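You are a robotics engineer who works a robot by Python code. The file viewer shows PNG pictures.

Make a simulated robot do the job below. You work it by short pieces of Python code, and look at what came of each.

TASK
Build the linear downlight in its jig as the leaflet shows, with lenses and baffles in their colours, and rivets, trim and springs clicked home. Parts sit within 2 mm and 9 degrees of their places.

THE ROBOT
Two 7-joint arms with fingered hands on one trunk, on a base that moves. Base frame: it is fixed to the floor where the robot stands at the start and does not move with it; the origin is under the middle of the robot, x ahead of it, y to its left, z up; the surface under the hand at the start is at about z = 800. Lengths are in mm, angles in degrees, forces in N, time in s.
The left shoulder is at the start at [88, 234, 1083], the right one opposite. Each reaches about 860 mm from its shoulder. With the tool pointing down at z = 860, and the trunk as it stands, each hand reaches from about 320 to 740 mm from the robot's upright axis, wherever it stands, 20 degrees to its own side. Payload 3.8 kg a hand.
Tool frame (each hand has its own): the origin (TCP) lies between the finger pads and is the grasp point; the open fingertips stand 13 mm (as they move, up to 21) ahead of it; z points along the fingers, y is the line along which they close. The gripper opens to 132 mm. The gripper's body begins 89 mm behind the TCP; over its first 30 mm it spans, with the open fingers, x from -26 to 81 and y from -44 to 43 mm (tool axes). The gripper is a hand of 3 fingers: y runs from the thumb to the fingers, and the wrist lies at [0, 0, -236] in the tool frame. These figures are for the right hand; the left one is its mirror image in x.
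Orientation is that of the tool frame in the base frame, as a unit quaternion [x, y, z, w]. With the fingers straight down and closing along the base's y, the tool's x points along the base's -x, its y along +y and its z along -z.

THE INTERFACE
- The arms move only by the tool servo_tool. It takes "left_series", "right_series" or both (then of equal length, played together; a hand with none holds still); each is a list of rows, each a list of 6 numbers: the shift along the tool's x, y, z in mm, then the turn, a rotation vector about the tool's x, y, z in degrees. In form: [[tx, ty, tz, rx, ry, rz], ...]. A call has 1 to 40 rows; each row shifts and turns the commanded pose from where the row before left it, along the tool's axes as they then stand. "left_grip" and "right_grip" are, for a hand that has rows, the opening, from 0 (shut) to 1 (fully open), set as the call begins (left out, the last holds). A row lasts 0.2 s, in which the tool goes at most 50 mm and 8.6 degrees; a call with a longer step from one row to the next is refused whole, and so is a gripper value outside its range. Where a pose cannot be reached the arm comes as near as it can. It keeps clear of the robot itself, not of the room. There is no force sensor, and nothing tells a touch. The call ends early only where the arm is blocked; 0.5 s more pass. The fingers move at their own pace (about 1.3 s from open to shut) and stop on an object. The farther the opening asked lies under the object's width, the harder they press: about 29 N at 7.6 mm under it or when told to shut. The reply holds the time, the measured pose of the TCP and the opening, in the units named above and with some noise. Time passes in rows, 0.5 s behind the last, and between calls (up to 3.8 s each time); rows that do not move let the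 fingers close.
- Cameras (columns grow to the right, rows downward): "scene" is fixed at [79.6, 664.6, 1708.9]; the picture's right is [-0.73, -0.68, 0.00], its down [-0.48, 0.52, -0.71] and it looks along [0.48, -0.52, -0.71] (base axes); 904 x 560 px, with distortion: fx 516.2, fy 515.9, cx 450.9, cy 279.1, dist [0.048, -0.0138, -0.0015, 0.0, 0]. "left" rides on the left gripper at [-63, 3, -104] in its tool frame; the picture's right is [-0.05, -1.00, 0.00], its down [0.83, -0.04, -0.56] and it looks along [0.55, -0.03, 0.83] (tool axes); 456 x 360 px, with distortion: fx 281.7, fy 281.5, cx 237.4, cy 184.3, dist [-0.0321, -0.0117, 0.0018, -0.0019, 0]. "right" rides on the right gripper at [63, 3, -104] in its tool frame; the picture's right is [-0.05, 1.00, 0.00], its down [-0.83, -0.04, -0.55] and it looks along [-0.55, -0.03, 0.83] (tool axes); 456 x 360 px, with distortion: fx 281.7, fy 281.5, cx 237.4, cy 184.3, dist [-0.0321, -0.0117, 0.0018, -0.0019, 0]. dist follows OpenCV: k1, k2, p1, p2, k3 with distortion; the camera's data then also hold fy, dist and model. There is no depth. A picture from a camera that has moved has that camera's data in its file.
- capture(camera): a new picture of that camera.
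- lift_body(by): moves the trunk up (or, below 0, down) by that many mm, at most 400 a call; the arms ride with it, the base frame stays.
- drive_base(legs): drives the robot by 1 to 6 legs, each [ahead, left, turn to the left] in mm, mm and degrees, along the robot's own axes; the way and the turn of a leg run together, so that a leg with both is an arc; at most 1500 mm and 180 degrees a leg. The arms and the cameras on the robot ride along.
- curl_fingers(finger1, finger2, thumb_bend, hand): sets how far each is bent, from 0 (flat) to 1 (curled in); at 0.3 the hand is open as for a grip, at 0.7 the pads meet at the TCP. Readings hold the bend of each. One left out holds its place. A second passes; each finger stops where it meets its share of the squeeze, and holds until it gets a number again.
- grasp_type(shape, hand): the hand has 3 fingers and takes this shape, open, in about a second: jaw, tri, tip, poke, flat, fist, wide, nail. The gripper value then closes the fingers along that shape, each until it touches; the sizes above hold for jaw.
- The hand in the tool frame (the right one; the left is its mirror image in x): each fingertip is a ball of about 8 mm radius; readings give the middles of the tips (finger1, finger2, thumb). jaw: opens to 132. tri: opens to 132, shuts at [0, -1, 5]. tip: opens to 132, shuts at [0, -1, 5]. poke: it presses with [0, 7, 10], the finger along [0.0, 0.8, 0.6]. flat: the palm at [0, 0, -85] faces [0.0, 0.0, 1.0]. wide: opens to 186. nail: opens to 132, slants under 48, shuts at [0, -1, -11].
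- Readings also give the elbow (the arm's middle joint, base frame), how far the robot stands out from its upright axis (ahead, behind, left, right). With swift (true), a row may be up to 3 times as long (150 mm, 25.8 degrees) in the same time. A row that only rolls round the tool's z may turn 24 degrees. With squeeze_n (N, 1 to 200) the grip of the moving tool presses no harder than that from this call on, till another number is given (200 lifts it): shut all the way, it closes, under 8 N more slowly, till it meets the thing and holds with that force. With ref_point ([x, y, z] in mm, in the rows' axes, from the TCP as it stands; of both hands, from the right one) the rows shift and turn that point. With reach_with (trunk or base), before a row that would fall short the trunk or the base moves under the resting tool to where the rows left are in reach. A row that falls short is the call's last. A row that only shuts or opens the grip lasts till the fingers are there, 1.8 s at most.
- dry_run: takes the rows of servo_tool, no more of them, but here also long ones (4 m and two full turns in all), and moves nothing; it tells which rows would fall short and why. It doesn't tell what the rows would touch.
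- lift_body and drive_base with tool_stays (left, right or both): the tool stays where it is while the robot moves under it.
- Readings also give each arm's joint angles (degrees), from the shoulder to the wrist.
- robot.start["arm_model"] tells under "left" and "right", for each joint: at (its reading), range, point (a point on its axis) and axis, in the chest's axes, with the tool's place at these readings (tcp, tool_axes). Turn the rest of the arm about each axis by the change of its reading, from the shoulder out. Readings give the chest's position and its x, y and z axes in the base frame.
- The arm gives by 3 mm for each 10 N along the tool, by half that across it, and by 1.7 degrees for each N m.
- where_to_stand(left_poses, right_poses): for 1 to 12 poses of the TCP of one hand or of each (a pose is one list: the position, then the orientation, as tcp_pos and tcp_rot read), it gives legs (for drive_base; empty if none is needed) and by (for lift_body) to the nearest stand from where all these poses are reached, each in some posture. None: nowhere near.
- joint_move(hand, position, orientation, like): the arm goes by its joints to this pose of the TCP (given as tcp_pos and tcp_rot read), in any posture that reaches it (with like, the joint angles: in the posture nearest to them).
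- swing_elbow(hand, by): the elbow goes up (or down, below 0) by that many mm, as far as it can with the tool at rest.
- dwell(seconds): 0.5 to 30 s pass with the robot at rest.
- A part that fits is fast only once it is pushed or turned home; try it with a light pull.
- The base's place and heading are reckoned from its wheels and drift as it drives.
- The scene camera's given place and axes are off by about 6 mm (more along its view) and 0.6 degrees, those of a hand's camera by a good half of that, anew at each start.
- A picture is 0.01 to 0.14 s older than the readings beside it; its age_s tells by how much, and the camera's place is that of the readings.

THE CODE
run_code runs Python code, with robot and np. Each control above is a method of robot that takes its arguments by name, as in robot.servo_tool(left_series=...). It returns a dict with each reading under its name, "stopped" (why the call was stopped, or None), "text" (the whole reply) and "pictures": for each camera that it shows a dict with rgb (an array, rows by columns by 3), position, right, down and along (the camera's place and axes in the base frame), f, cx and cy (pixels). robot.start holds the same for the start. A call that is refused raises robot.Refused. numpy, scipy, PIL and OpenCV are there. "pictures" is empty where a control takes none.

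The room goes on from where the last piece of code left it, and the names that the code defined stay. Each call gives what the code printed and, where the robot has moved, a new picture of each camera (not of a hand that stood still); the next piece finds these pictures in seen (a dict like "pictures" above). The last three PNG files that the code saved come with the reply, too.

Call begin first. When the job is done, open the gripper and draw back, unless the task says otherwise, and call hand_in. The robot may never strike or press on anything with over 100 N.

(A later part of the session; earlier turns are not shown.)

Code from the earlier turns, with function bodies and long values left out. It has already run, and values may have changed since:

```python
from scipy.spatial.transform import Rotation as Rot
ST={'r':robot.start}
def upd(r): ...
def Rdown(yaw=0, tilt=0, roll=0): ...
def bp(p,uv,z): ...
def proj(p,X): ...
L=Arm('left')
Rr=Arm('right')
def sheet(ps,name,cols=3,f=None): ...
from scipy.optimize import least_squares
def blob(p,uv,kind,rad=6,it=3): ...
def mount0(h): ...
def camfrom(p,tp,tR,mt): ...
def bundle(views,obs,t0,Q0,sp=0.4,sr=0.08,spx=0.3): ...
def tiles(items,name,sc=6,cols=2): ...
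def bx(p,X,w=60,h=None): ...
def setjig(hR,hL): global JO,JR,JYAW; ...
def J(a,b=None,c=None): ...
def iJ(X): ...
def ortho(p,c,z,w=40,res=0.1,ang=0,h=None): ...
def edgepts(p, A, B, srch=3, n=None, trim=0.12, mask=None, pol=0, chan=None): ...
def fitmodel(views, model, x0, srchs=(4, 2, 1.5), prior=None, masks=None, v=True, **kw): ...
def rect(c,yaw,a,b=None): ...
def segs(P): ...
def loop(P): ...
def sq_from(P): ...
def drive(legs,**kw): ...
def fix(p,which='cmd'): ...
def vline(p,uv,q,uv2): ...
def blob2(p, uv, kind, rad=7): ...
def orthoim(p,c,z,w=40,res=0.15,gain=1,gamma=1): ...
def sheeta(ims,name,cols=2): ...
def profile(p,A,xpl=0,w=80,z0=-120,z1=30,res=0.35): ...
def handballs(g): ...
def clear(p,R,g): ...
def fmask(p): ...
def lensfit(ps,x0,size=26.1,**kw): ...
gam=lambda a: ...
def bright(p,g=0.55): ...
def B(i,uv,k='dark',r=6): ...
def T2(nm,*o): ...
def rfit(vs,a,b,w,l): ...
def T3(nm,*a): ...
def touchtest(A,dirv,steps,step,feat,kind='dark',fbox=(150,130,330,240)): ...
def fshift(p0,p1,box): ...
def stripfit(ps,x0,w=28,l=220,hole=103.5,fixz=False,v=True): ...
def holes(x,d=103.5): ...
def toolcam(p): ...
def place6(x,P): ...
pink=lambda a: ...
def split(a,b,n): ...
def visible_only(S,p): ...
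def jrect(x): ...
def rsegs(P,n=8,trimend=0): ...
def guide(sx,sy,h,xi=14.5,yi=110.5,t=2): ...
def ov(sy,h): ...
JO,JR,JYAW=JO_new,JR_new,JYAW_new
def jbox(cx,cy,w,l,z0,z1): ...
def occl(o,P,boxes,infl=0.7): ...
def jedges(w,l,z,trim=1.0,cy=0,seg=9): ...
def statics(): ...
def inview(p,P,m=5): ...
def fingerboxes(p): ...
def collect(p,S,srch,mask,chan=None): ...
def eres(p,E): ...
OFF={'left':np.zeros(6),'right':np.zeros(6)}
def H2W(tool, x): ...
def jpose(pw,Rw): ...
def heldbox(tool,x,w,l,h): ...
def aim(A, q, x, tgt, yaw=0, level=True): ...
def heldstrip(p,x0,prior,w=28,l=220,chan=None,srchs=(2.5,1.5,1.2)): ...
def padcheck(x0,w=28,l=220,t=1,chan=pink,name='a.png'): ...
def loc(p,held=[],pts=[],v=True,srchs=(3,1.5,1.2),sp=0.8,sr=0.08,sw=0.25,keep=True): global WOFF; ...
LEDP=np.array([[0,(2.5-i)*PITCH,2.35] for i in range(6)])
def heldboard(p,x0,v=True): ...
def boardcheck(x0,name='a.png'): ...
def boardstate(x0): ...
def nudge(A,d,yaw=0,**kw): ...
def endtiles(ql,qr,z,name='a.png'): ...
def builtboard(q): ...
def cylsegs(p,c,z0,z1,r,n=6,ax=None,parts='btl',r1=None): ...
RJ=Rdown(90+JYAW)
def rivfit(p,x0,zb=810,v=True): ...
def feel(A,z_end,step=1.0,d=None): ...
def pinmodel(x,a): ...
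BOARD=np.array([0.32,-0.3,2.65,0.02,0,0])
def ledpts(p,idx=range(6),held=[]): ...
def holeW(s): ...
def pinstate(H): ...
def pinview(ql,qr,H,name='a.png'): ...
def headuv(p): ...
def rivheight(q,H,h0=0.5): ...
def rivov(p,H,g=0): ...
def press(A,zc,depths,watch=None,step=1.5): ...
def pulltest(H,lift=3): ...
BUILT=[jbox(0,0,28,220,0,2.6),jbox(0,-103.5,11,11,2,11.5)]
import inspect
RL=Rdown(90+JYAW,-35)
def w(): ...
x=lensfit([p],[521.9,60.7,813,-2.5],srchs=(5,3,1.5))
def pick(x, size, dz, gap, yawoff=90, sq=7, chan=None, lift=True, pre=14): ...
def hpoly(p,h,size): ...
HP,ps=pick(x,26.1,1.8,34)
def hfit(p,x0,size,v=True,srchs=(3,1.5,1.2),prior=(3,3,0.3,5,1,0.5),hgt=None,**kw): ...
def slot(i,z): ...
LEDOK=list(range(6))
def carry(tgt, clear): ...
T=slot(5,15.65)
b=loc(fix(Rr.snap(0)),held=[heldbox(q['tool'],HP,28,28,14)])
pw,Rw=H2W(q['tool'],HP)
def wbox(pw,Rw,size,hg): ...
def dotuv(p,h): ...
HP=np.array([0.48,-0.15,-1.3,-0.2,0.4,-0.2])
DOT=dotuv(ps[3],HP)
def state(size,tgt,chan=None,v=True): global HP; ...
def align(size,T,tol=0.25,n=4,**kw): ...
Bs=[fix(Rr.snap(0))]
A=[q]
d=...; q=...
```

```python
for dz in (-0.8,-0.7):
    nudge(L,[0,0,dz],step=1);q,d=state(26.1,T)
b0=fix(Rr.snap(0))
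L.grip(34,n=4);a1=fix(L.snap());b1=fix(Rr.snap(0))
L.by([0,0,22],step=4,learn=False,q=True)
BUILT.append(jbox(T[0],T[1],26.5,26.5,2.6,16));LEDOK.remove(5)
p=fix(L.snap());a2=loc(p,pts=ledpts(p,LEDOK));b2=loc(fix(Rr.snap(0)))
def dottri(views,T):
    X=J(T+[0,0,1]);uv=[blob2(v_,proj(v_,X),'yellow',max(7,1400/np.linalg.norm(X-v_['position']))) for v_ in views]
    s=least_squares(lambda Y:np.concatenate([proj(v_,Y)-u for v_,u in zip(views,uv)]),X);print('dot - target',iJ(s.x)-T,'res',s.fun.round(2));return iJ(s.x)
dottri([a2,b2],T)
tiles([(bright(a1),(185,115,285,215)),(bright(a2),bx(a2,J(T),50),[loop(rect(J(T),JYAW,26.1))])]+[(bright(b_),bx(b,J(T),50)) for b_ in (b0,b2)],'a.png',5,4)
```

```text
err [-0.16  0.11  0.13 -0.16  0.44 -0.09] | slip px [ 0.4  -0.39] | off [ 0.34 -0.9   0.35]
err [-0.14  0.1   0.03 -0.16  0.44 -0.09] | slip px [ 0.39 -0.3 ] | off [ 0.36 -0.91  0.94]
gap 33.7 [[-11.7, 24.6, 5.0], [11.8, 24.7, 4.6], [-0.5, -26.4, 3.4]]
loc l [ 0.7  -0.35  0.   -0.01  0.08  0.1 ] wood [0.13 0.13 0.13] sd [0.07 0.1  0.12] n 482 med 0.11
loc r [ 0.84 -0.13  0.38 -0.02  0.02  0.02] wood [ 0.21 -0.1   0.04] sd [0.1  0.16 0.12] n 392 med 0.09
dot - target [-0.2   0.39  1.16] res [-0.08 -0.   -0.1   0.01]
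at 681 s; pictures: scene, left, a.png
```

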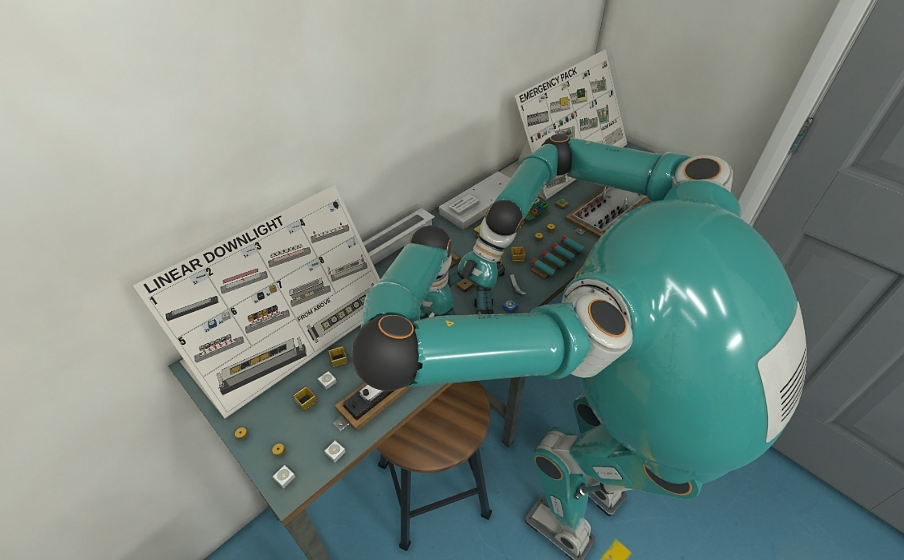

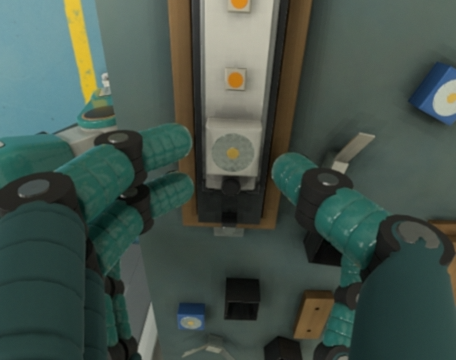

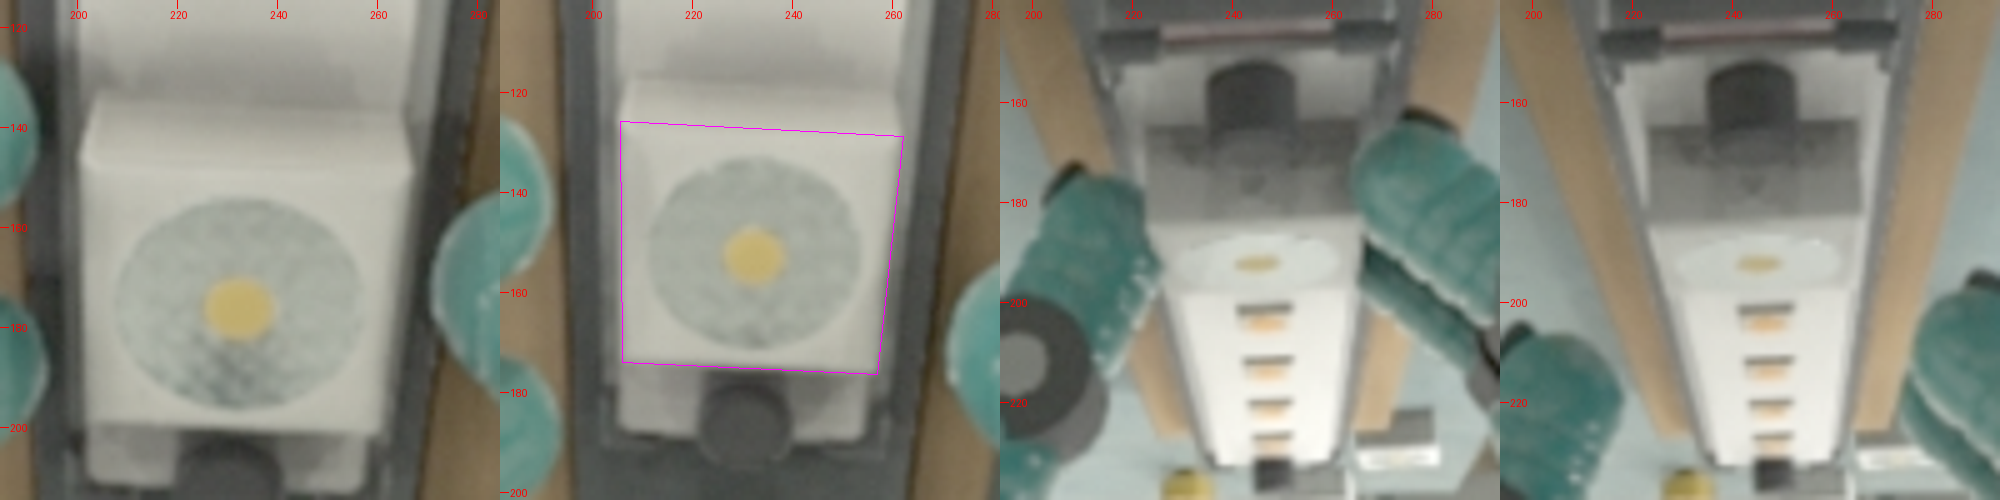

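```python
LENS={5:dottri([a2,b2],T)}
Rr.go(Rr.p+[0,-15,40],RL,q=True);Rr.go([575,0,935],RL,q=True);Rr.go([630,-260,950],RL)
def slot(i,z): 
    s=place6(BOARD,LEDP[i]);return np.array([(s[0]+0)/2,(s[1]+LEDP[i][1])/2,z])
def look(x0,size,yawoff=90,hz=32,gap=56,chan=None,srchs=(7,4,2,1.5),safe=895):
    kw={} if chan is None else dict(chan=chan)
    R=Rdown(x0[3]+yawoff)
    L.go([L.p[0],L.p[1],max(L.p[2],safe)],None,q=True,grip=gap/132);L.go([x0[0],x0[1],L.p[2]],R,q=True);L.go([x0[0],x0[1],x0[2]+hz],R,step=20,q=True)
    p=fix(L.snap());x=np.array(x0,float)
    if size<28:
        uv=blob2(p,proj(p,x[:3]+[0,0,1]),'yellow',16);x[:2]=bp(p,uv,x[2]+1)[:2]
    x=lensfit([p],x,size=size,srchs=srchs,**kw)
    return x,p
def holdlens(ps,h):
    global HP,DOT
    h1=hfit(ps[3],h,26.1,prior=(3,3,0.1,5,0.3,0.3));
    t=toolcam(ps[3]);DOT=dotuv(ps[3],h1)
    c=bp(t,DOT,-1.3+1.1);HP=np.r_[c[:2],-1.3,h1[3],0,0];print('HP',HP,'edge fit',h1)
x,p=look([518.5,-18.7,813,-2.3],26.1,srchs=(3,1.5))
h,ps=pick(x,26.1,1.8,34);holdlens(ps,h)
tiles([(bright(p),bx(p,x[:3],75),[loop(rect(x[:3],x[3],26.1))]),(bright(toolcam(ps[3])),(160,110,310,260),[hpoly(0,HP,26.1)])],'a.png',5,2)
```

```text
dot - target [-0.2   0.39  1.16] res [-0.08 -0.   -0.1   0.01]
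r cmd [ 629.96 -260.02  950.02] meas-cmd [ 0.94 -0.08  1.08] rot [ 0.    0.12 -0.05] gap 131.3 t 684.5
!! ['left hand out of reach, approached as far as the arm can: row 5 (row 5: joint 2 at its end (1 is at the shoulder); short by 20.0 mm and 0.0 degrees)']
!! ['left hand out of reach, approached as far as the arm can: row 1 (row 1: joint 2 at its end (1 is at the shoulder); short by 18.0 mm and 0.0 degrees)']
fit [520.68 -18.92  -2.86] n 51 med|r| 0.06
gap 34.6 [[-12.8, 24.7, 5.5], [12.2, 24.7, 4.6], [0.4, -25.5, 4.1]]
!! ['left hand out of reach, approached as far as the arm can: row 1 (row 1: joint 2 at its end (1 is at the shoulder); short by 9.0 mm and 0.0 degrees)']
fit [521.44 -18.01  -2.96] n 50 med|r| 0.08
!! ['left hand out of reach, approached as far as the arm can: row 1 (row 1: joint 2 at its end (1 is at the shoulder); short by 27.0 mm and 1.0 degrees)']
!! ['left hand out of reach, approached as far as the arm can: row 2 (row 2: joint 2 at its end (1 is at the shoulder); short by 7.0 mm and 0.0 degrees)']
fit [520.12 -19.21  -2.97] n 55 med|r| 0.07
part in tool [52.87  7.56 77.5 ] yaw -0.004259244022537523
!! ['left hand out of reach, approached as far as the arm can: row 1 (row 1: joint 2 at its end (1 is at the shoulder); short by 26.0 mm and 1.0 degrees)']
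fit [522.22 -18.58  -3.34] n 47 med|r| 0.04
part in tool [52.19  8.4  77.4 ]
gap 0.1 [[-11.6, 3.2, 3.7], [11.6, 2.8, 4.2], [-0.1, -5.2, 3.4]]
fit [ 0.16  1.66 -1.81 -2.41  0.17 -0.1 ] n 16 med|r| 0.06
fit [ 0.57  2.04 -1.8  -7.63  0.33 -0.22] n 13 med|r| 0.05
gap 0.1
fit [-0.66  2.58 -1.8  -9.55  0.32 -0.18] n 13 med|r| 0.12
HP [-5.79  1.86 -1.3  -9.55  0.    0.  ] edge fit [-0.66  2.58 -1.8  -9.55  0.32 -0.18]
at 697 s; pictures: scene, right, left, a.png
```

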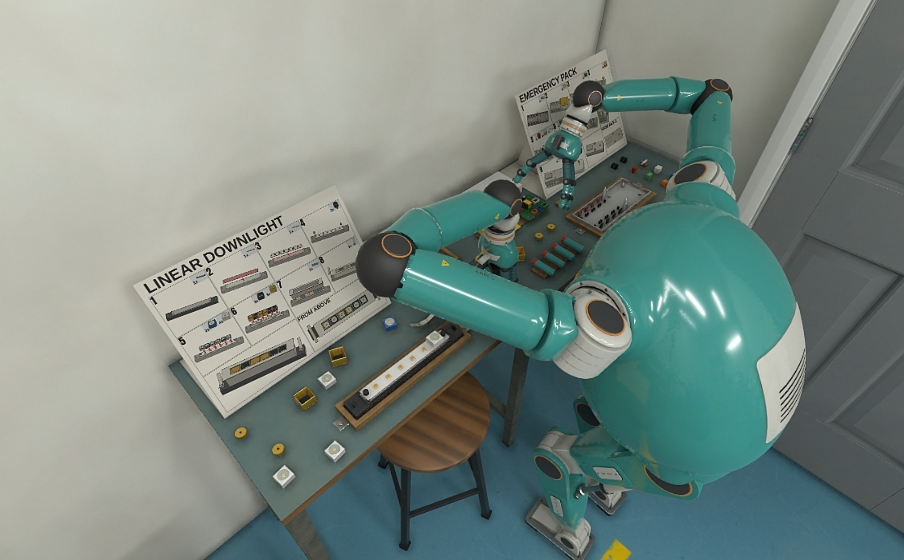

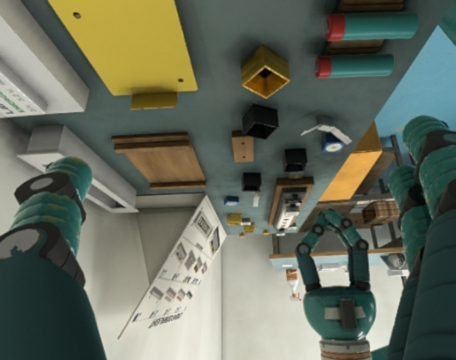

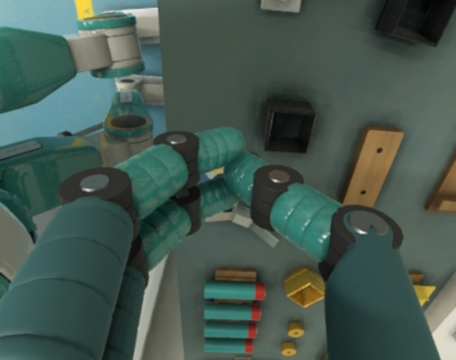

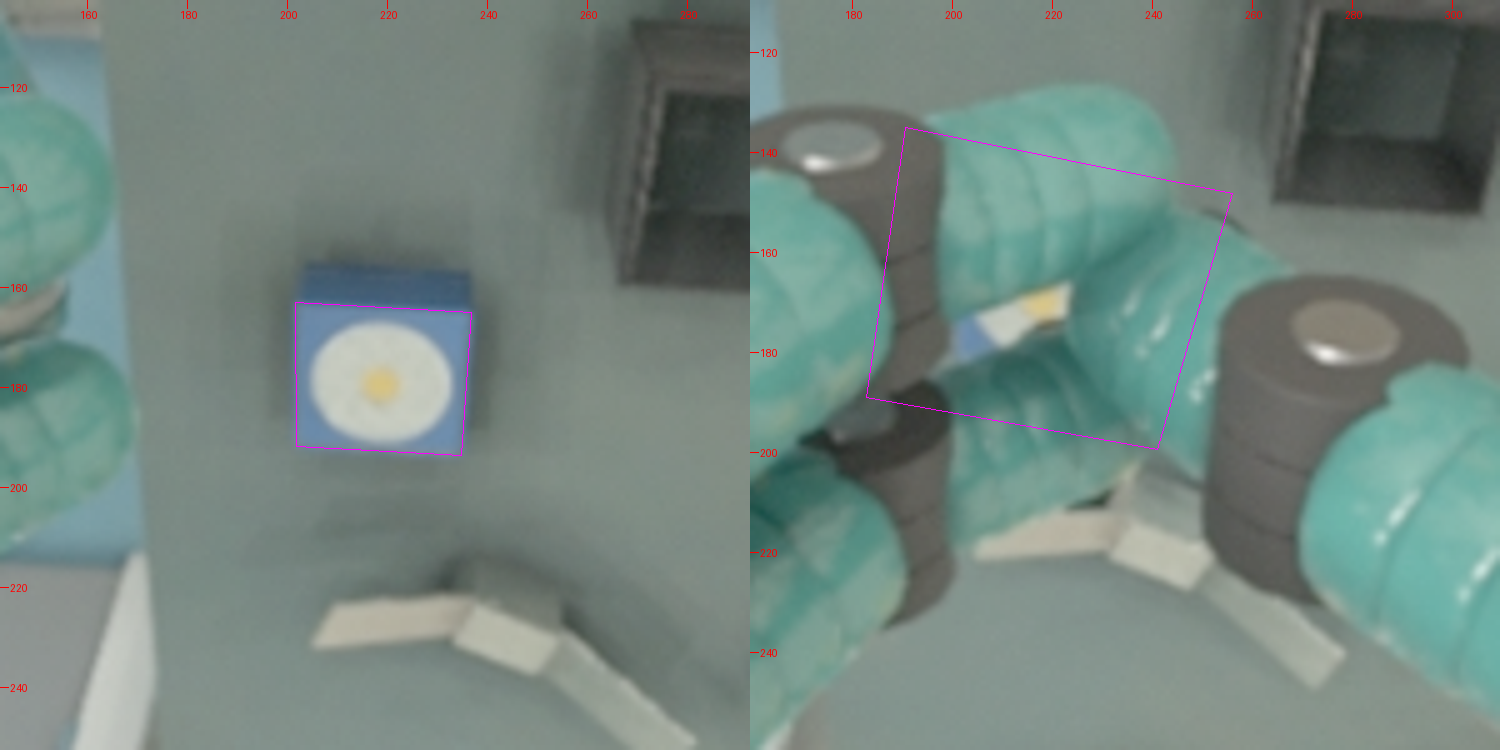

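```python
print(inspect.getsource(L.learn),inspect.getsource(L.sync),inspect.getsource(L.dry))
class Short(Exception):pass
_rows0=type(L).rows
def _rows(s,rows,grip=None,learn=True,**kw):
    r=_rows0(s,rows,grip,learn,**kw)
    if r.get('stopped') or 'short' in r['text']: raise Short(s.h)
    return r
type(L).rows=_rows
r=ST['r'];print({k:v for k,v in r.items() if k not in('text','pictures')})
print([ (j['range']) for j in robot.start['arm_model']['left']['joints']] if 'joints' in robot.start['arm_model']['left'] else robot.start['arm_model']['left'])
for yaw in (87,60,30,-3,-48):
    print(yaw,L.dry([519,-18.7,815],Rdown(yaw)))
```

```text
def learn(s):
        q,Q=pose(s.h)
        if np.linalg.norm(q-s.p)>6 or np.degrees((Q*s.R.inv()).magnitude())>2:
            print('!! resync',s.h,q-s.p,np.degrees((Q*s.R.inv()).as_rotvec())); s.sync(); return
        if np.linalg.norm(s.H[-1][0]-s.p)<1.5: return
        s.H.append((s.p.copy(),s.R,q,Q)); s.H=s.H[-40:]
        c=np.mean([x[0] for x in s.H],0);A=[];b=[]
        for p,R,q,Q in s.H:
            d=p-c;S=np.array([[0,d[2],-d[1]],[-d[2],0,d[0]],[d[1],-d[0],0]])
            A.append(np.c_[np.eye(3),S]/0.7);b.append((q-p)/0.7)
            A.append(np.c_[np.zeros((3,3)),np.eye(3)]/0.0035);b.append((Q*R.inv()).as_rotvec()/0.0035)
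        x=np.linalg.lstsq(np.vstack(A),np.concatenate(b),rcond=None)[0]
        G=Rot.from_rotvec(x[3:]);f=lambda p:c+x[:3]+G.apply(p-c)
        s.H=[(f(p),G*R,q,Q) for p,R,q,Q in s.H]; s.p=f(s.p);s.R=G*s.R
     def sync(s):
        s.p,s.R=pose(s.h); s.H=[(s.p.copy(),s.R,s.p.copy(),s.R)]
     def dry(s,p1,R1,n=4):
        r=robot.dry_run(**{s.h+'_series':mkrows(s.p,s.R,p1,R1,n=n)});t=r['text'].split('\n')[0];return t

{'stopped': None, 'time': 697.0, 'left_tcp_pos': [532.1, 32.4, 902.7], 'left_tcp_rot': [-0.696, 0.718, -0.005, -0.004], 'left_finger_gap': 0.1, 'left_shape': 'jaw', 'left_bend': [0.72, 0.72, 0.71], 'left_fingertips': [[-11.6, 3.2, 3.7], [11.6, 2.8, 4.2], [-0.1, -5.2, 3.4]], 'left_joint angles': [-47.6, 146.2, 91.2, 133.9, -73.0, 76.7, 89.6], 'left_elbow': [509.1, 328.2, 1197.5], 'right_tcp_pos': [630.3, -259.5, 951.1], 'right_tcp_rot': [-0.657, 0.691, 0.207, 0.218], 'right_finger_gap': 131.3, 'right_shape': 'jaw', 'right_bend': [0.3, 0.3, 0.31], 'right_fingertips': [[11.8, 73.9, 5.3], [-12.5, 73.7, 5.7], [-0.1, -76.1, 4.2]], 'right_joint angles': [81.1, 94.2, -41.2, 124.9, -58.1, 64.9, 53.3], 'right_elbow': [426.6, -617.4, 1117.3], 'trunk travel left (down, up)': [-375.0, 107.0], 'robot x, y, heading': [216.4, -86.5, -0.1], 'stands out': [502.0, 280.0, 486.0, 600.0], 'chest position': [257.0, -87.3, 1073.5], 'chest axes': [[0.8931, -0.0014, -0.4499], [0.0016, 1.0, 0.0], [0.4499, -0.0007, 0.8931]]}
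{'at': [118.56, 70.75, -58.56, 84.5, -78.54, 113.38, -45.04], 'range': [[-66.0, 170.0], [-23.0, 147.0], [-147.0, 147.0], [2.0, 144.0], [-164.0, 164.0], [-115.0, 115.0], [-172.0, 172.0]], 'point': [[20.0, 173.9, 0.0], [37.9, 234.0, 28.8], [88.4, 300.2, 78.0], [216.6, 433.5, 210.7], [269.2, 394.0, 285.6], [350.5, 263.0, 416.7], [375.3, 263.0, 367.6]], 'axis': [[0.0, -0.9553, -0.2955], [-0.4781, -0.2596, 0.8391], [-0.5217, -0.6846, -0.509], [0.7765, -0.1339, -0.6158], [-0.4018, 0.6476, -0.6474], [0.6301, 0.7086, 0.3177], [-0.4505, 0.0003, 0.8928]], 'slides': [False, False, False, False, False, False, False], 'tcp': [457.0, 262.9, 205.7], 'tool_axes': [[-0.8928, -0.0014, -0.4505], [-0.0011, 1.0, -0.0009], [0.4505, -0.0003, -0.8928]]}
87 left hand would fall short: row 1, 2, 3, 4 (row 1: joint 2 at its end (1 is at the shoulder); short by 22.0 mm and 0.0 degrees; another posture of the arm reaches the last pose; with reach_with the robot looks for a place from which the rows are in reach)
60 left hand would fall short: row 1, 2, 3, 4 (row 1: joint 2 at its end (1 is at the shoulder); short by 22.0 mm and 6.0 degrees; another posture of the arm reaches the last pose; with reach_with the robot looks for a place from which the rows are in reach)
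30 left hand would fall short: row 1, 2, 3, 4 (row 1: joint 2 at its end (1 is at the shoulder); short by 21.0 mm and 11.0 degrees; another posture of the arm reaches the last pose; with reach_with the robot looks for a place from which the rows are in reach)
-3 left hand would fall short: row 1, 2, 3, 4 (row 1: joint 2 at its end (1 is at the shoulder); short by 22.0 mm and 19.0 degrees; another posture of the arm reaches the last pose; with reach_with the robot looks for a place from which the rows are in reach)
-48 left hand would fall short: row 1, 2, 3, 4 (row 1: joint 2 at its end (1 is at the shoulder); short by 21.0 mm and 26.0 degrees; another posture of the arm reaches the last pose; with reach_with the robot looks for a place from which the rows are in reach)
at 697 s; pictures: scene
```

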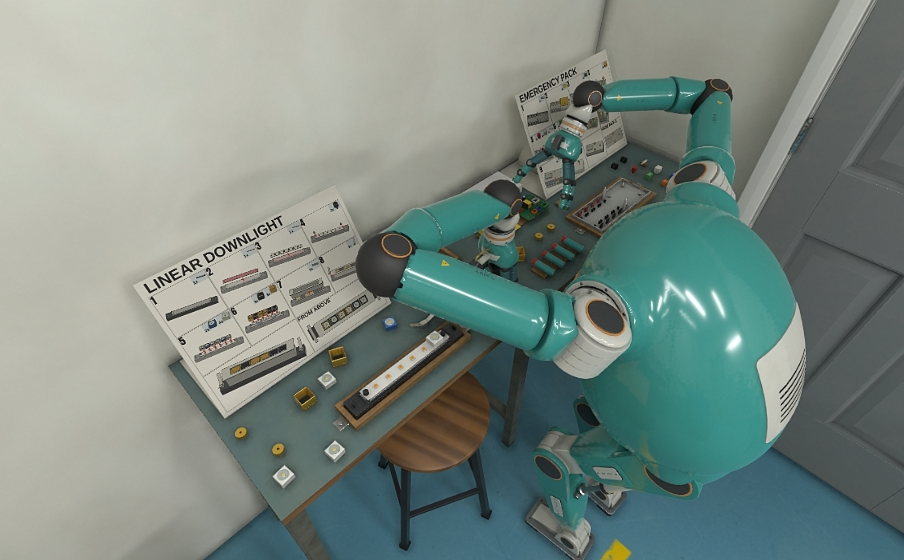

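```python
L.go([580,90,900],RJ,grip=56/132)
def jn(h='left'): print(ST['r'][h+'_joint angles'],ST['r'][h+'_elbow'])
jn()
r=upd(robot.swing_elbow(hand='left',by=-100));print(r['text'].split('\n')[0]);jn();L.rep()
print(L.dry([519,-18.7,845],RJ))
```

```text
l cmd [579.56  90.31 900.1 ] meas-cmd [-0.16  0.09  0.1 ] rot [-0.05 -0.04  0.25] gap 53.7 t 697.9
[-46.6, 137.4, 84.8, 127.9, -73.1, 77.4, 73.2] [479.0, 369.6, 1194.6]
time: 699.1
[-67.2, 138.6, 106.0, 128.0, -79.3, 86.4, 75.2] [489.3, 375.8, 1149.6]
l cmd [579.56  90.31 900.1 ] meas-cmd [ 0.04  0.19 -1.1 ] rot [-0.04 -0.04 -0.24] gap 55.3 t 699.1
left hand would fall short: row 2, 3, 4 (row 2: joint 2 at its end (1 is at the shoulder); short by 7.0 mm and 0.0 degrees; another posture of the arm reaches the last pose; with reach_with the robot looks for a place from which the rows are in reach)
at 699 s; pictures: scene, left
```

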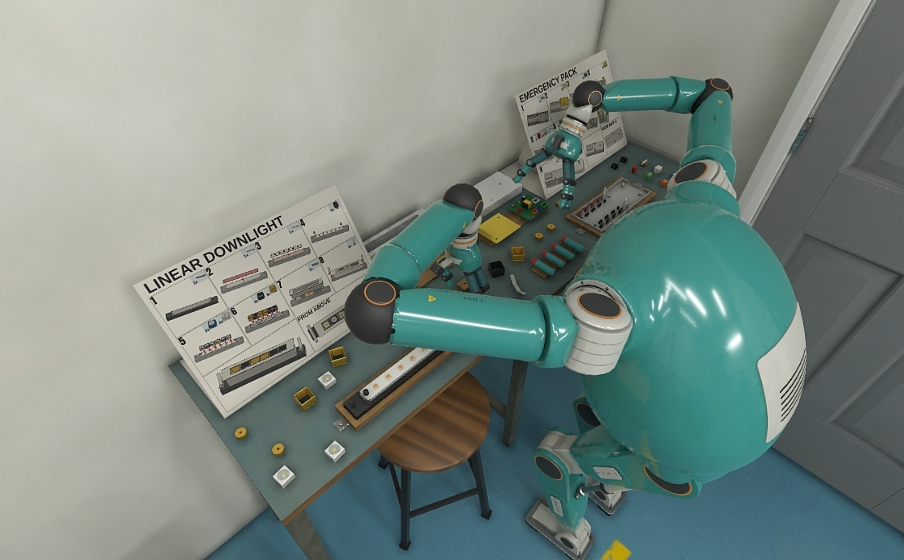

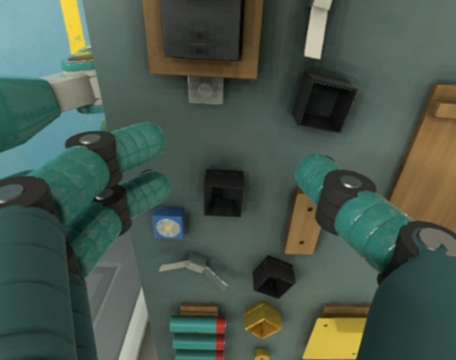

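```python
def fk(h,q,chest=None):
    M=robot.start['arm_model'][h];r=ST['r']
    Rm=Rot.identity();t=np.zeros(3);el=None
    for i in range(7):
        a=np.array(M['axis'][i]);a=a/np.linalg.norm(a);P=np.array(M['point'][i])
        if i==3: el=Rm.apply(P)+t
        Ri=Rot.from_rotvec(a*np.radians(q[i]-M['at'][i]));ti=P-Ri.apply(P)
        t=Rm.apply(ti)+t;Rm=Rm*Ri
    C=np.array(r['chest axes']).T;c=np.array(r['chest position'])
    return c+C@(Rm.apply(M['tcp'])+t),Rot.from_matrix(C)*Rm*Rot.from_matrix(np.array(M['tool_axes']).T),c+C@el
print(fk('left',ST['r']['left_joint angles'])[0::2])
def ik(h,p,R,q0,j1=None):
    def f(q):
        a,b,_=fk(h,q);return np.r_[a-p,200*(b*R.inv()).as_rotvec(),[] if j1 is None else [5*(q[0]-j1)],1e-3*(q-q0)]
    s=least_squares(f,q0);return s.x,np.linalg.norm(s.fun[:6])
for P in ([580,90,900],[519,-18.7,815],[519,-18.7,880],[545,-95,815],[570,350,850]):
    print(P);q0=np.array([-46,137,85,128,-73,77,73.])
    for j1 in range(-60,171,20):
        q0,e=ik('left',np.array(P),RJ,q0,j1);print('  ',q0.round(0),round(e,1),fk('left',q0)[2].round(0))
```

```text
(array([580.63,  91.01, 900.88]), array([ 489.18,  376.1 , 1149.61]))
[580, 90, 900]
   [-60. 138.  98. 128. -77.  83.  75.] 0.0 [ 487.  373. 1167.]
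   [-40. 139.  76. 128. -71.  73.  72.] 0.0 [ 477.  360. 1213.]
   [-20. 143.  54. 129. -64.  62.  67.] 0.0 [ 462.  334. 1262.]
   [ -0. 157.  29. 129. -46.  46.  53.] 0.0 [ 434.  266. 1329.]
   [ 17. 201.   0. 135.  32.  36. -20.] 19.4 [ 352.   39. 1361.]
   [ 35. 241.   0. 144.  67.  56. -42.] 70.8 [ 250. -121. 1232.]
   [ 64. 379.  -0. 137. 247. 160.  70.] 20.6 [518. 196. 839.]
   [ 80. 331.  30. 135. 274. 216. 113.] 0.0 [475. -56. 898.]
   [100. 317.  57. 136. 268. 237. 113.] 0.0 [ 446. -121.  972.]
   [120. 313.  81. 136. 266. 248. 113.] 0.0 [ 431. -145. 1025.]
   [140. 314. 105. 136. 264. 259. 114.] 0.0 [ 421. -156. 1076.]
   [160. 319. 130. 136. 262. 272. 116.] 0.0 [ 411. -157. 1141.]
[519, -18.7, 815]
   [-60. 162.  88. 132. -91.  73. 102.] 0.0 [ 563.  264. 1139.]
   [-40. 165.  69. 132. -83.  56. 101.] 0.0 [ 550.  230. 1215.]
   [-20. 175.  50. 132. -69.  36.  94.] 0.0 [ 513.  166. 1286.]
   [ -0. 197.  32. 133.  -3.  16.  36.] 0.0 [ 433.   47. 1330.]
   [ 20. 239.  15. 135.  79.  52. -36.] 0.0 [ 303. -124. 1229.]
   [ 40. 275.  14. 136.  94.  92. -38.] 0.0 [ 260. -167. 1045.]
   [ 60. 280.  31. 137.  96.  97. -38.] 0.0 [ 260. -165. 1016.]
   [ 80. 282.  51. 138.  98.  99. -38.] 0.0 [ 261. -164. 1008.]
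   [100. 282.  71. 139.  99. 100. -38.] 0.0 [ 261. -163. 1004.]
   [120. 282.  92. 139. 101. 101. -38.] 0.0 [ 262. -162. 1000.]
   [140. 282. 113. 139. 103. 102. -37.] 0.0 [ 262. -161.  997.]
   [160. 281. 133. 138. 105. 103. -37.] 0.0 [ 262. -159.  993.]
[519, -18.7, 880]
   [-60. 160. 101. 132. -81.  83. 100.] 0.0 [ 556.  276. 1149.]
   [-40. 159.  82. 132. -73.  68.  96.] 0.0 [ 536.  261. 1222.]
   [-20. 164.  62. 132. -62.  52.  89.] 0.0 [ 500.  224. 1289.]
   [ -0. 177.  43. 133. -36.  34.  67.] 0.0 [ 439.  152. 1349.]
   [ 20. 207.  22. 134.  38.  35.  -3.] 0.0 [ 329.   -0. 1347.]
   [ 40. 274.   0. 136.  83.  99. -38.] 4.8 [ 257. -168. 1061.]
   [ 60. 337. -12. 137. 121. 165. -22.] 0.0 [426. -24. 832.]
   [ 80. 386. -35. 138.  86. 227. -69.] 0.0 [578. 193. 914.]
   [100. 407. -56. 139.  94. 257. -70.] 0.0 [ 606.  259. 1047.]
   [120. 414. -78. 139.  99. 277. -72.] 0.0 [ 598.  268. 1150.]
   [140. 415. -99. 139. 103. 295. -75.] 0.0 [ 574.  250. 1237.]
   [ 160.  408. -120.  139.  111.  314.  -82.] 0.0 [ 532.  204. 1316.]
[545, -95, 815]
   [-60. 176.  91. 117. -88.  76. 101.] 0.0 [ 583.  193. 1123.]
   [-40. 178.  72. 117. -75.  57.  98.] 0.0 [ 563.  159. 1208.]
   [-20. 187.  54. 118. -53.  37.  85.] 0.0 [ 513.   97. 1279.]
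   [ -0. 207.  35. 118.  10.  25.  31.] 0.0 [ 421.   -6. 1309.]
   [ 20. 241.  19. 120.  72.  54. -17.] 0.0 [ 300. -129. 1220.]
   [ 40. 272.  15. 121.  92.  88. -23.] 0.0 [ 255. -168. 1064.]
   [ 60. 279.  30. 122.  96.  96. -22.] 0.0 [ 256. -165. 1024.]
   [ 80. 281.  49. 123.  98.  98. -22.] 0.0 [ 257. -164. 1013.]
   [100. 281.  68. 124. 100. 100. -22.] 0.0 [ 257. -163. 1007.]
   [120. 281.  88. 124. 102. 101. -22.] 0.0 [ 258. -162. 1002.]
   [140. 281. 108. 124. 103. 102. -21.] 0.0 [ 258. -161.  998.]
   [160. 281. 128. 123. 105. 103. -21.] 0.0 [ 259. -159.  993.]
[570, 350, 850]
   [-60. 102.  76. 119. -82.  74.  26.] 0.0 [ 305.  464. 1164.]
   [-40. 100.  59. 120. -82.  78.  27.] 0.0 [ 302.  469. 1146.]
   [-20.  97.  43. 121. -84.  83.  28.] 0.0 [ 300.  475. 1117.]
   [ -0.  88.  31. 122. -89.  95.  28.] 0.0 [ 301.  478. 1062.]
   [  20.   69.   28.  123. -100.  118.   27.] 0.0 [325. 454. 950.]
   [  40.   41.   36.  124. -131.  150.    6.] 0.0 [403. 352. 838.]
   [  60.   18.   51.  125. -213.  156.  -69.] 0.0 [496. 224. 826.]
   [  80.    6.   68.  126. -248.  135.  -98.] 0.0 [562. 130. 884.]
   [ 100.    1.   87.  126. -261.  113. -105.] 0.0 [600.  74. 974.]
   [ 120.    3.  105.  126. -269.   91. -107.] 0.0 [ 614.   54. 1080.]
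   [ 140.   13.  123.  125. -279.   67. -105.] 0.0 [ 600.   75. 1199.]
   [ 160.   31.  139.  125. -299.   38.  -93.] 0.0 [ 544.  153. 1310.]
at 699 s; pictures: none, as the robot has not moved
```

```python
def jm(A,p,R,like):
    r=upd(robot.joint_move(hand=A.h,position=[float(v) for v in p],orientation=[float(v) for v in R.as_quat()],like=[float(v) for v in like]))
    A.p=np.array(p,float);A.R=R;A.H=[(A.p.copy(),R,A.p.copy(),R)]*20;A.rep();jn(A.h);return r
P=np.array([540,320,960.])
L.go([560,200,960],RJ);L.go(P,RJ);jn()
q1=np.array(ST['r']['left_joint angles'])
best=None
for j1 in (60,80,100,120):
    q,e=ik('left',P,RJ,np.array([j1,100,-j1+45,q1[3],q1[4],q1[5],q1[6]]),j1)
    path=np.array([fk('left',q1+(q-q1)*t)[0] for t in np.linspace(0,1,11)])
    print(q.round(0),e,'path box',path.min(0),path.max(0))
```

```text
l cmd [559.36 199.83 960.1 ] meas-cmd [-0.86 -0.43  0.4 ] rot [-0.2  -0.02 -0.04] gap 55.3 t 700.3
l cmd [539.81 320.39 960.5 ] meas-cmd [-0.31  1.21  1.3 ] rot [-0.26 -0.06  0.01] gap 55.3 t 701.5
[-46.0, 96.9, 87.9, 124.0, -70.4, 96.3, 32.1] [280.7, 470.0, 1152.9]
[ 60. 140. -37. 128. -52.  70.  16.] 5.4024544071413136e-05 path box [539.4  237.42 918.31] [556.27 321.89 960.71]
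[ 80. 131. -48. 129. -60.  80.  24.] 2.744344026471839e-05 path box [539.4  255.07 928.43] [563.01 321.89 960.71]
[100. 127. -64. 130. -65.  88.  28.] 1.541765059573151e-05 path box [539.4  265.22 933.16] [566.43 321.89 962.11]
[120. 125. -80. 131. -69.  93.  30.] 1.0185088061816607e-05 path box [539.4  272.97 935.32] [569.64 321.89 966.89]
at 701 s; pictures: scene, left
```

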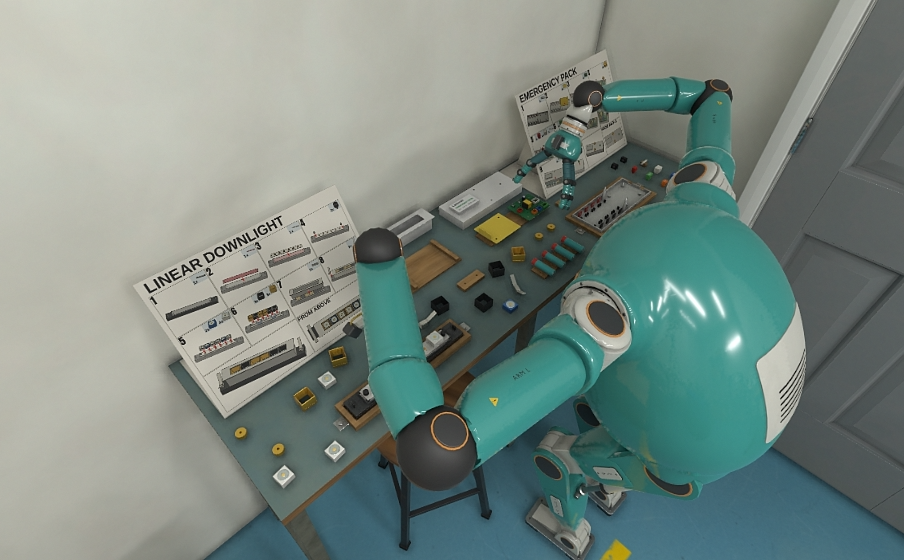

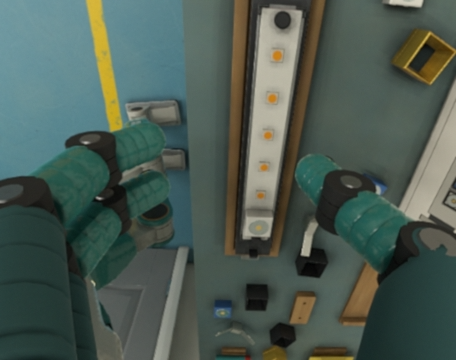

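```python
jm(L,P,RJ,[125,125,-84,131,-69,93,30])
print(L.dry([540,100,900],RJ))
L.go([540,100,900],RJ);jn()
print(L.dry([519,-18.7,880],RJ));print(L.dry([519,-18.7,815],RJ))
```

```text
l cmd [540. 320. 960.] meas-cmd [ 0.2  0.4 -0.8] rot [-0.08 -0.08 -0.14] gap 55.3 t 707.9
[-67.6, 95.8, 108.3, 124.0, -68.2, 92.8, 30.3] [275.9, 458.2, 1168.6]
every row is in reach
l cmd [539.94 100.06 899.89] meas-cmd [-0.54  0.74 -0.59] rot [ 0.14 -0.01  0.03] gap 55.3 t 709.6
[-46.1, 133.2, 86.7, 136.3, -72.7, 78.1, 77.3] [462.8, 381.7, 1189.1]
left hand would fall short: row 3, 4 (row 3: joint 2 at its end (1 is at the shoulder); short by 24.0 mm and 0.0 degrees; another posture of the arm reaches the last pose; with reach_with the robot looks for a place from which the rows are in reach)
left hand would fall short: row 3, 4 (row 3: joint 2 at its end (1 is at the shoulder); short by 39.0 mm and 1.0 degrees; another posture of the arm reaches the last pose; with reach_with the robot looks for a place from which the rows are in reach)
at 710 s; pictures: scene, left
```

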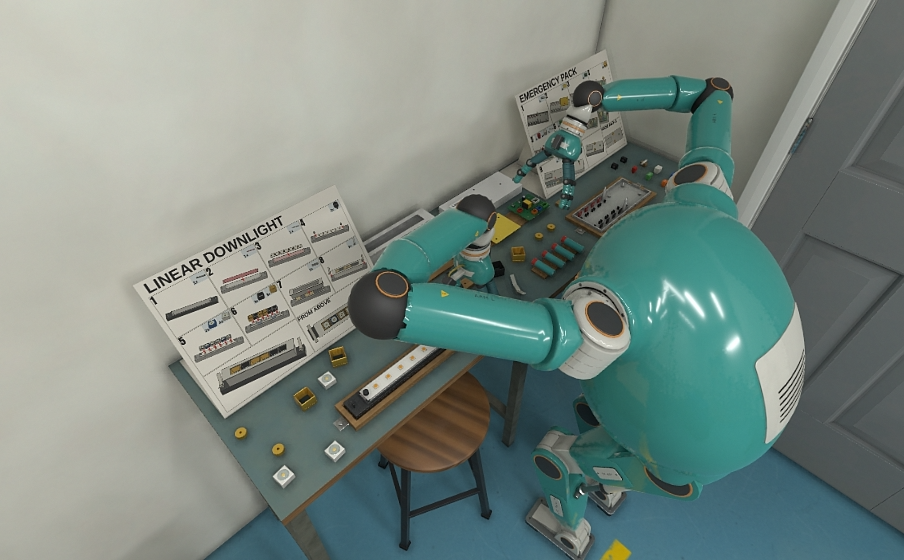

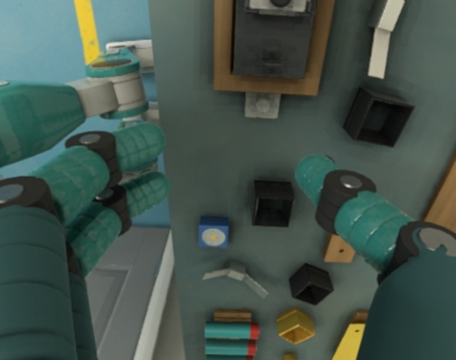

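```python
L.go([540,100,960],RJ);L.go([540,300,960],RJ);jn()
q1=np.array(ST['r']['left_joint angles']);P2=np.array([540,0,950.])
for j1 in (100,120,140):
    q,e=ik('left',P2,RJ,np.array([j1,55,-j1+45,139,-81,85,105.]),j1)
    path=np.array([fk('left',q1+(q-q1)*t)[0] for t in np.linspace(0,1,11)])
    print(q.round(0),e,'path box',path.min(0),path.max(0))
q,e=ik('left',P2,RJ,np.array([120,55,-75,139,-81,85,105.]),120)
try: jm(L,P2,RJ,q)
except robot.Refused as e: print(e)
```

```text
l cmd [539.95 100.02 959.99] meas-cmd [-0.25  0.48 -0.09] rot [-0.    0.   -0.13] gap 55.3 t 710.3
l cmd [539.94 300.07 959.91] meas-cmd [-1.24  1.53 -1.91] rot [-0.31 -0.15 -0.13] gap 55.3 t 711.8
[-40.4, 98.8, 84.2, 125.9, -69.5, 96.7, 36.3] [295.2, 467.5, 1151.9]
[100.  45. -38. 133. -75. 117. 108.] 2.613487584863722e-05 path box [528.68   0.   899.76] [562.44 311.59 959.47]
[120.  60. -63. 134. -70.  94. 101.] 6.9865916803364945e-06 path box [539.98  -0.   917.84] [576.34 302.73 959.47]
[140.  64. -86. 135. -65.  78.  94.] 1.0139300469476725e-05 path box [539.28 -10.14 922.59] [582.5  302.73 959.47]
l cmd [540.   0. 950.] meas-cmd [ 0.4  0.6 -1.1] rot [-0.08  0.08 -0.14] gap 55.3 t 718.0
[120.6, 60.1, -61.7, 134.1, -68.6, 94.4, 100.6] [584.7, 292.7, 1152.2]
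at 718 s; pictures: scene, left
```

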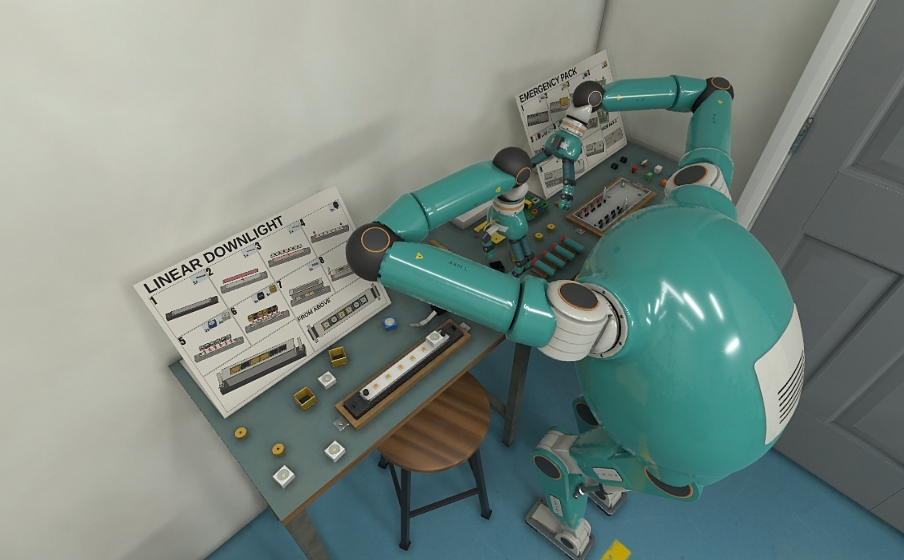

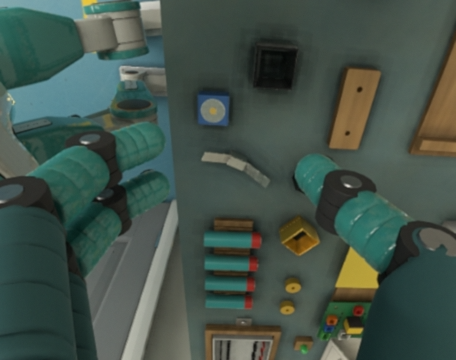

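```python
x,p=look([519.5,-18.7,813,-2.6],26.1,srchs=(3,1.5))
h,ps=pick(x,26.1,1.8,34);holdlens(ps,h)
tiles([(bright(p),bx(p,x[:3],75),[loop(rect(x[:3],x[3],26.1))]),(bright(toolcam(ps[3])),(160,110,310,260),[hpoly(0,HP,26.1)])],'a.png',5,2)
```

```text
fit [520.44 -17.89  -2.55] n 96 med|r| 0.12
gap 35.1 [[-11.7, 25.3, 4.5], [12.0, 25.2, 5.0], [-0.2, -25.7, 3.5]]
fit [521.19 -18.03  -3.11] n 95 med|r| 0.2
fit [521.18 -18.27  -3.02] n 100 med|r| 0.15
part in tool [ 0.24 -1.    1.8 ] yaw 0.08887967957736054
gap 22.7 [[-12.6, 19.3, 5.3], [12.0, 19.5, 4.5], [0.1, -19.9, 3.7]]
fit [ 0.38 -1.85 -4.34  0.08 -2.86 -0.28] n 92 med|r| 0.12
fit [-0.07 -0.08 -1.32  0.01 -0.09 -0.33] n 98 med|r| 0.1
gap 22.7
fit [-0.07 -0.07 -1.31  0.02 -0.07 -0.35] n 98 med|r| 0.09
HP [-0.05  0.3  -1.3   0.02  0.    0.  ] edge fit [-0.07 -0.07 -1.31  0.02 -0.07 -0.35]
at 730 s; pictures: scene, left, a.png
```

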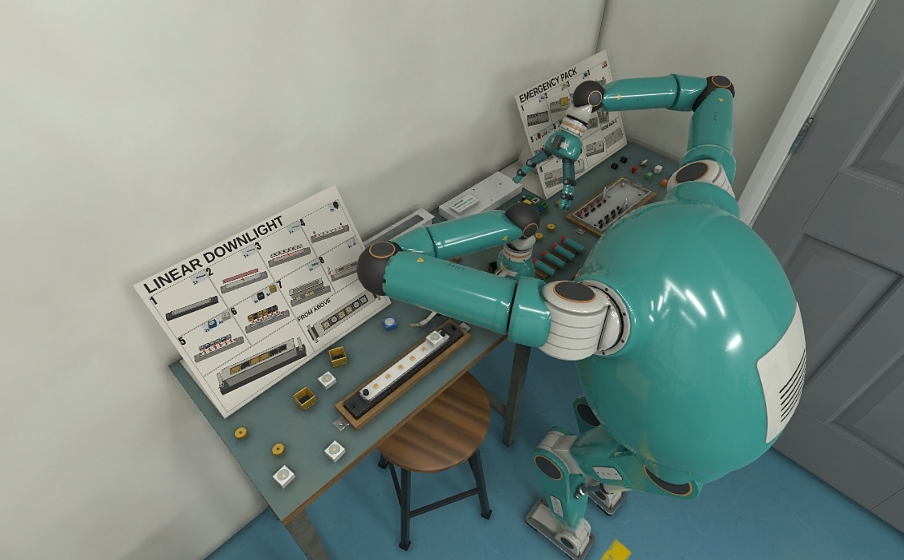

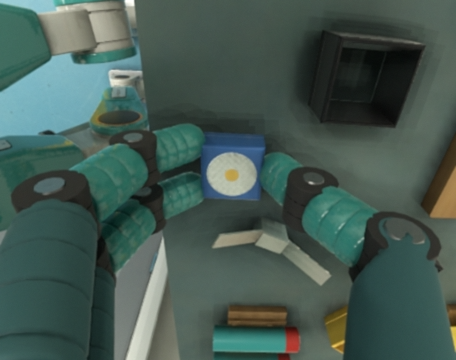

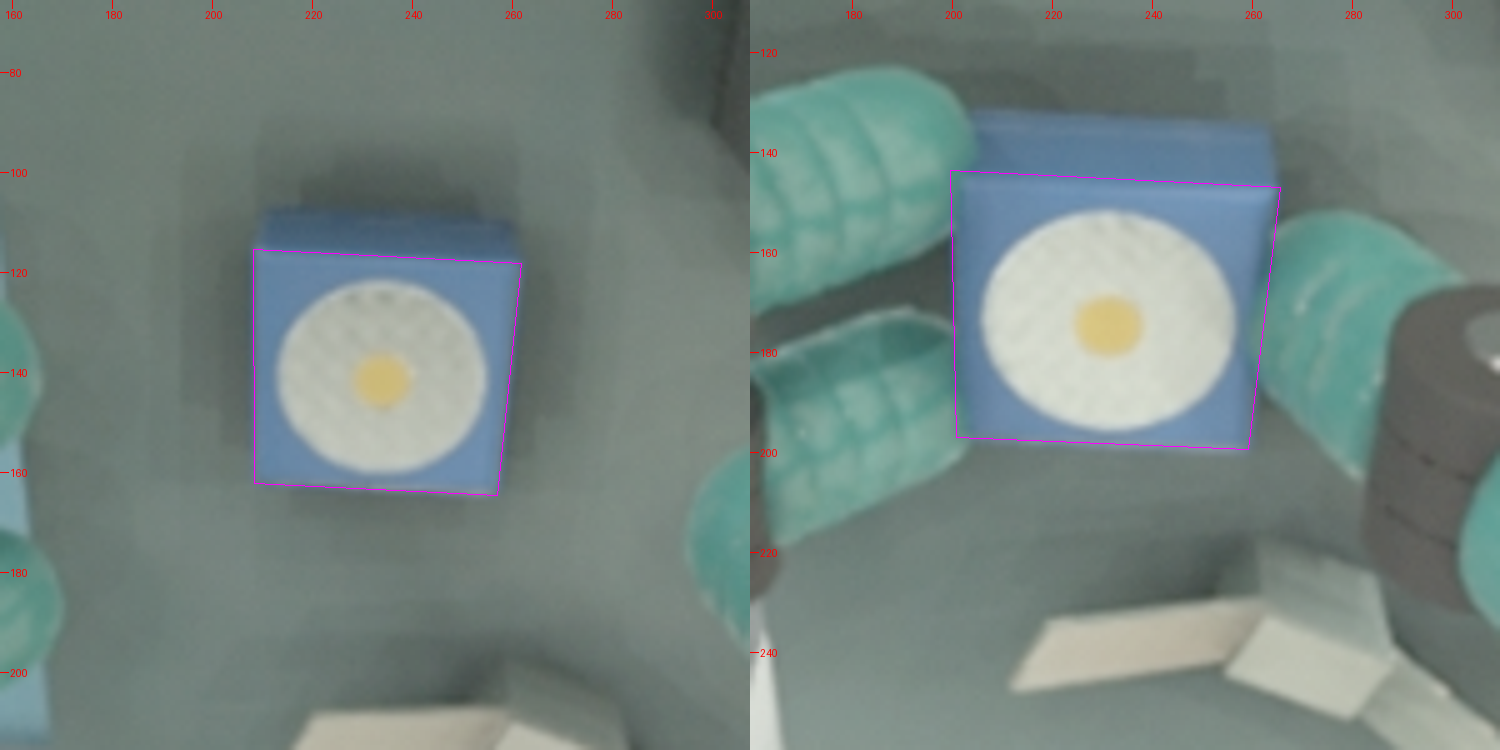

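```python
def lower(size,T,steps,**kw):
    for dz in steps:
        nudge(L,[0,0,dz],step=1);q,d=state(size,T,**kw)
    return q,d
def placelens(i):
    T=slot(i,15.65);carry(T,18);jn()
    q,d=state(26.1,T)
    nudge(L,[-d[0],-d[1],4.2-d[2]],yaw=-d[3],step=4)
    q,d=align(26.1,T,tol=0.3)
    if np.hypot(d[0],d[1])>0.55: raise Exception('not aligned')
    q,d=lower(26.1,T,[1.6-d[2]])
    q,d=lower(26.1,T,[-1.1-min(d[2],1.8)])
    return T,q,d
def releaselens(i,T):
    L.grip(34,n=4);a1=fix(L.snap())
    L.by([0,0,22],step=4,learn=False,q=True)
    BUILT.append(jbox(T[0],T[1],26.5,26.5,2.6,16));LEDOK.remove(i)
    p=fix(L.snap());a2=loc(p,pts=ledpts(p,LEDOK),v=False)
    uv=blob2(a2,proj(a2,J(T+[0,0,1.1])),'yellow',10);c=iJ(bp(a2,uv,J(T)[2]+1.15));print('dot - target',c-T);LENS[i]=c
    return a1,a2
HP[1]=0.15
T,q,d=placelens(4)
tiles([(bright(q),(150,90,320,260))],'a.png',5,2)
```

```text
[71.7, 103.5, -42.0, 138.0, -80.6, 81.7, 55.2] [385.3, 457.1, 1141.4]
err [ 0.45 -0.48 17.74 -0.11  0.11  0.06] | slip px [1.16 0.95] | off [ 0.51 -0.54 -0.27]
err [ 0.28 -0.07  3.73 -0.13  0.14  0.09] | slip px [1.05 0.67] | off [ 0.79 -0.63 -0.74]
err [ 0.34 -0.02  2.32 -0.14  0.13  0.1 ] | slip px [1.07 0.66] | off [ 0.86 -0.58 -0.02]
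err [-0.01 -0.02  0.13 -0.15  0.14  0.03] | slip px [1.12 0.99] | off [ 0.49 -0.57  0.69]
at 739 s; pictures: scene, left, a.png
```

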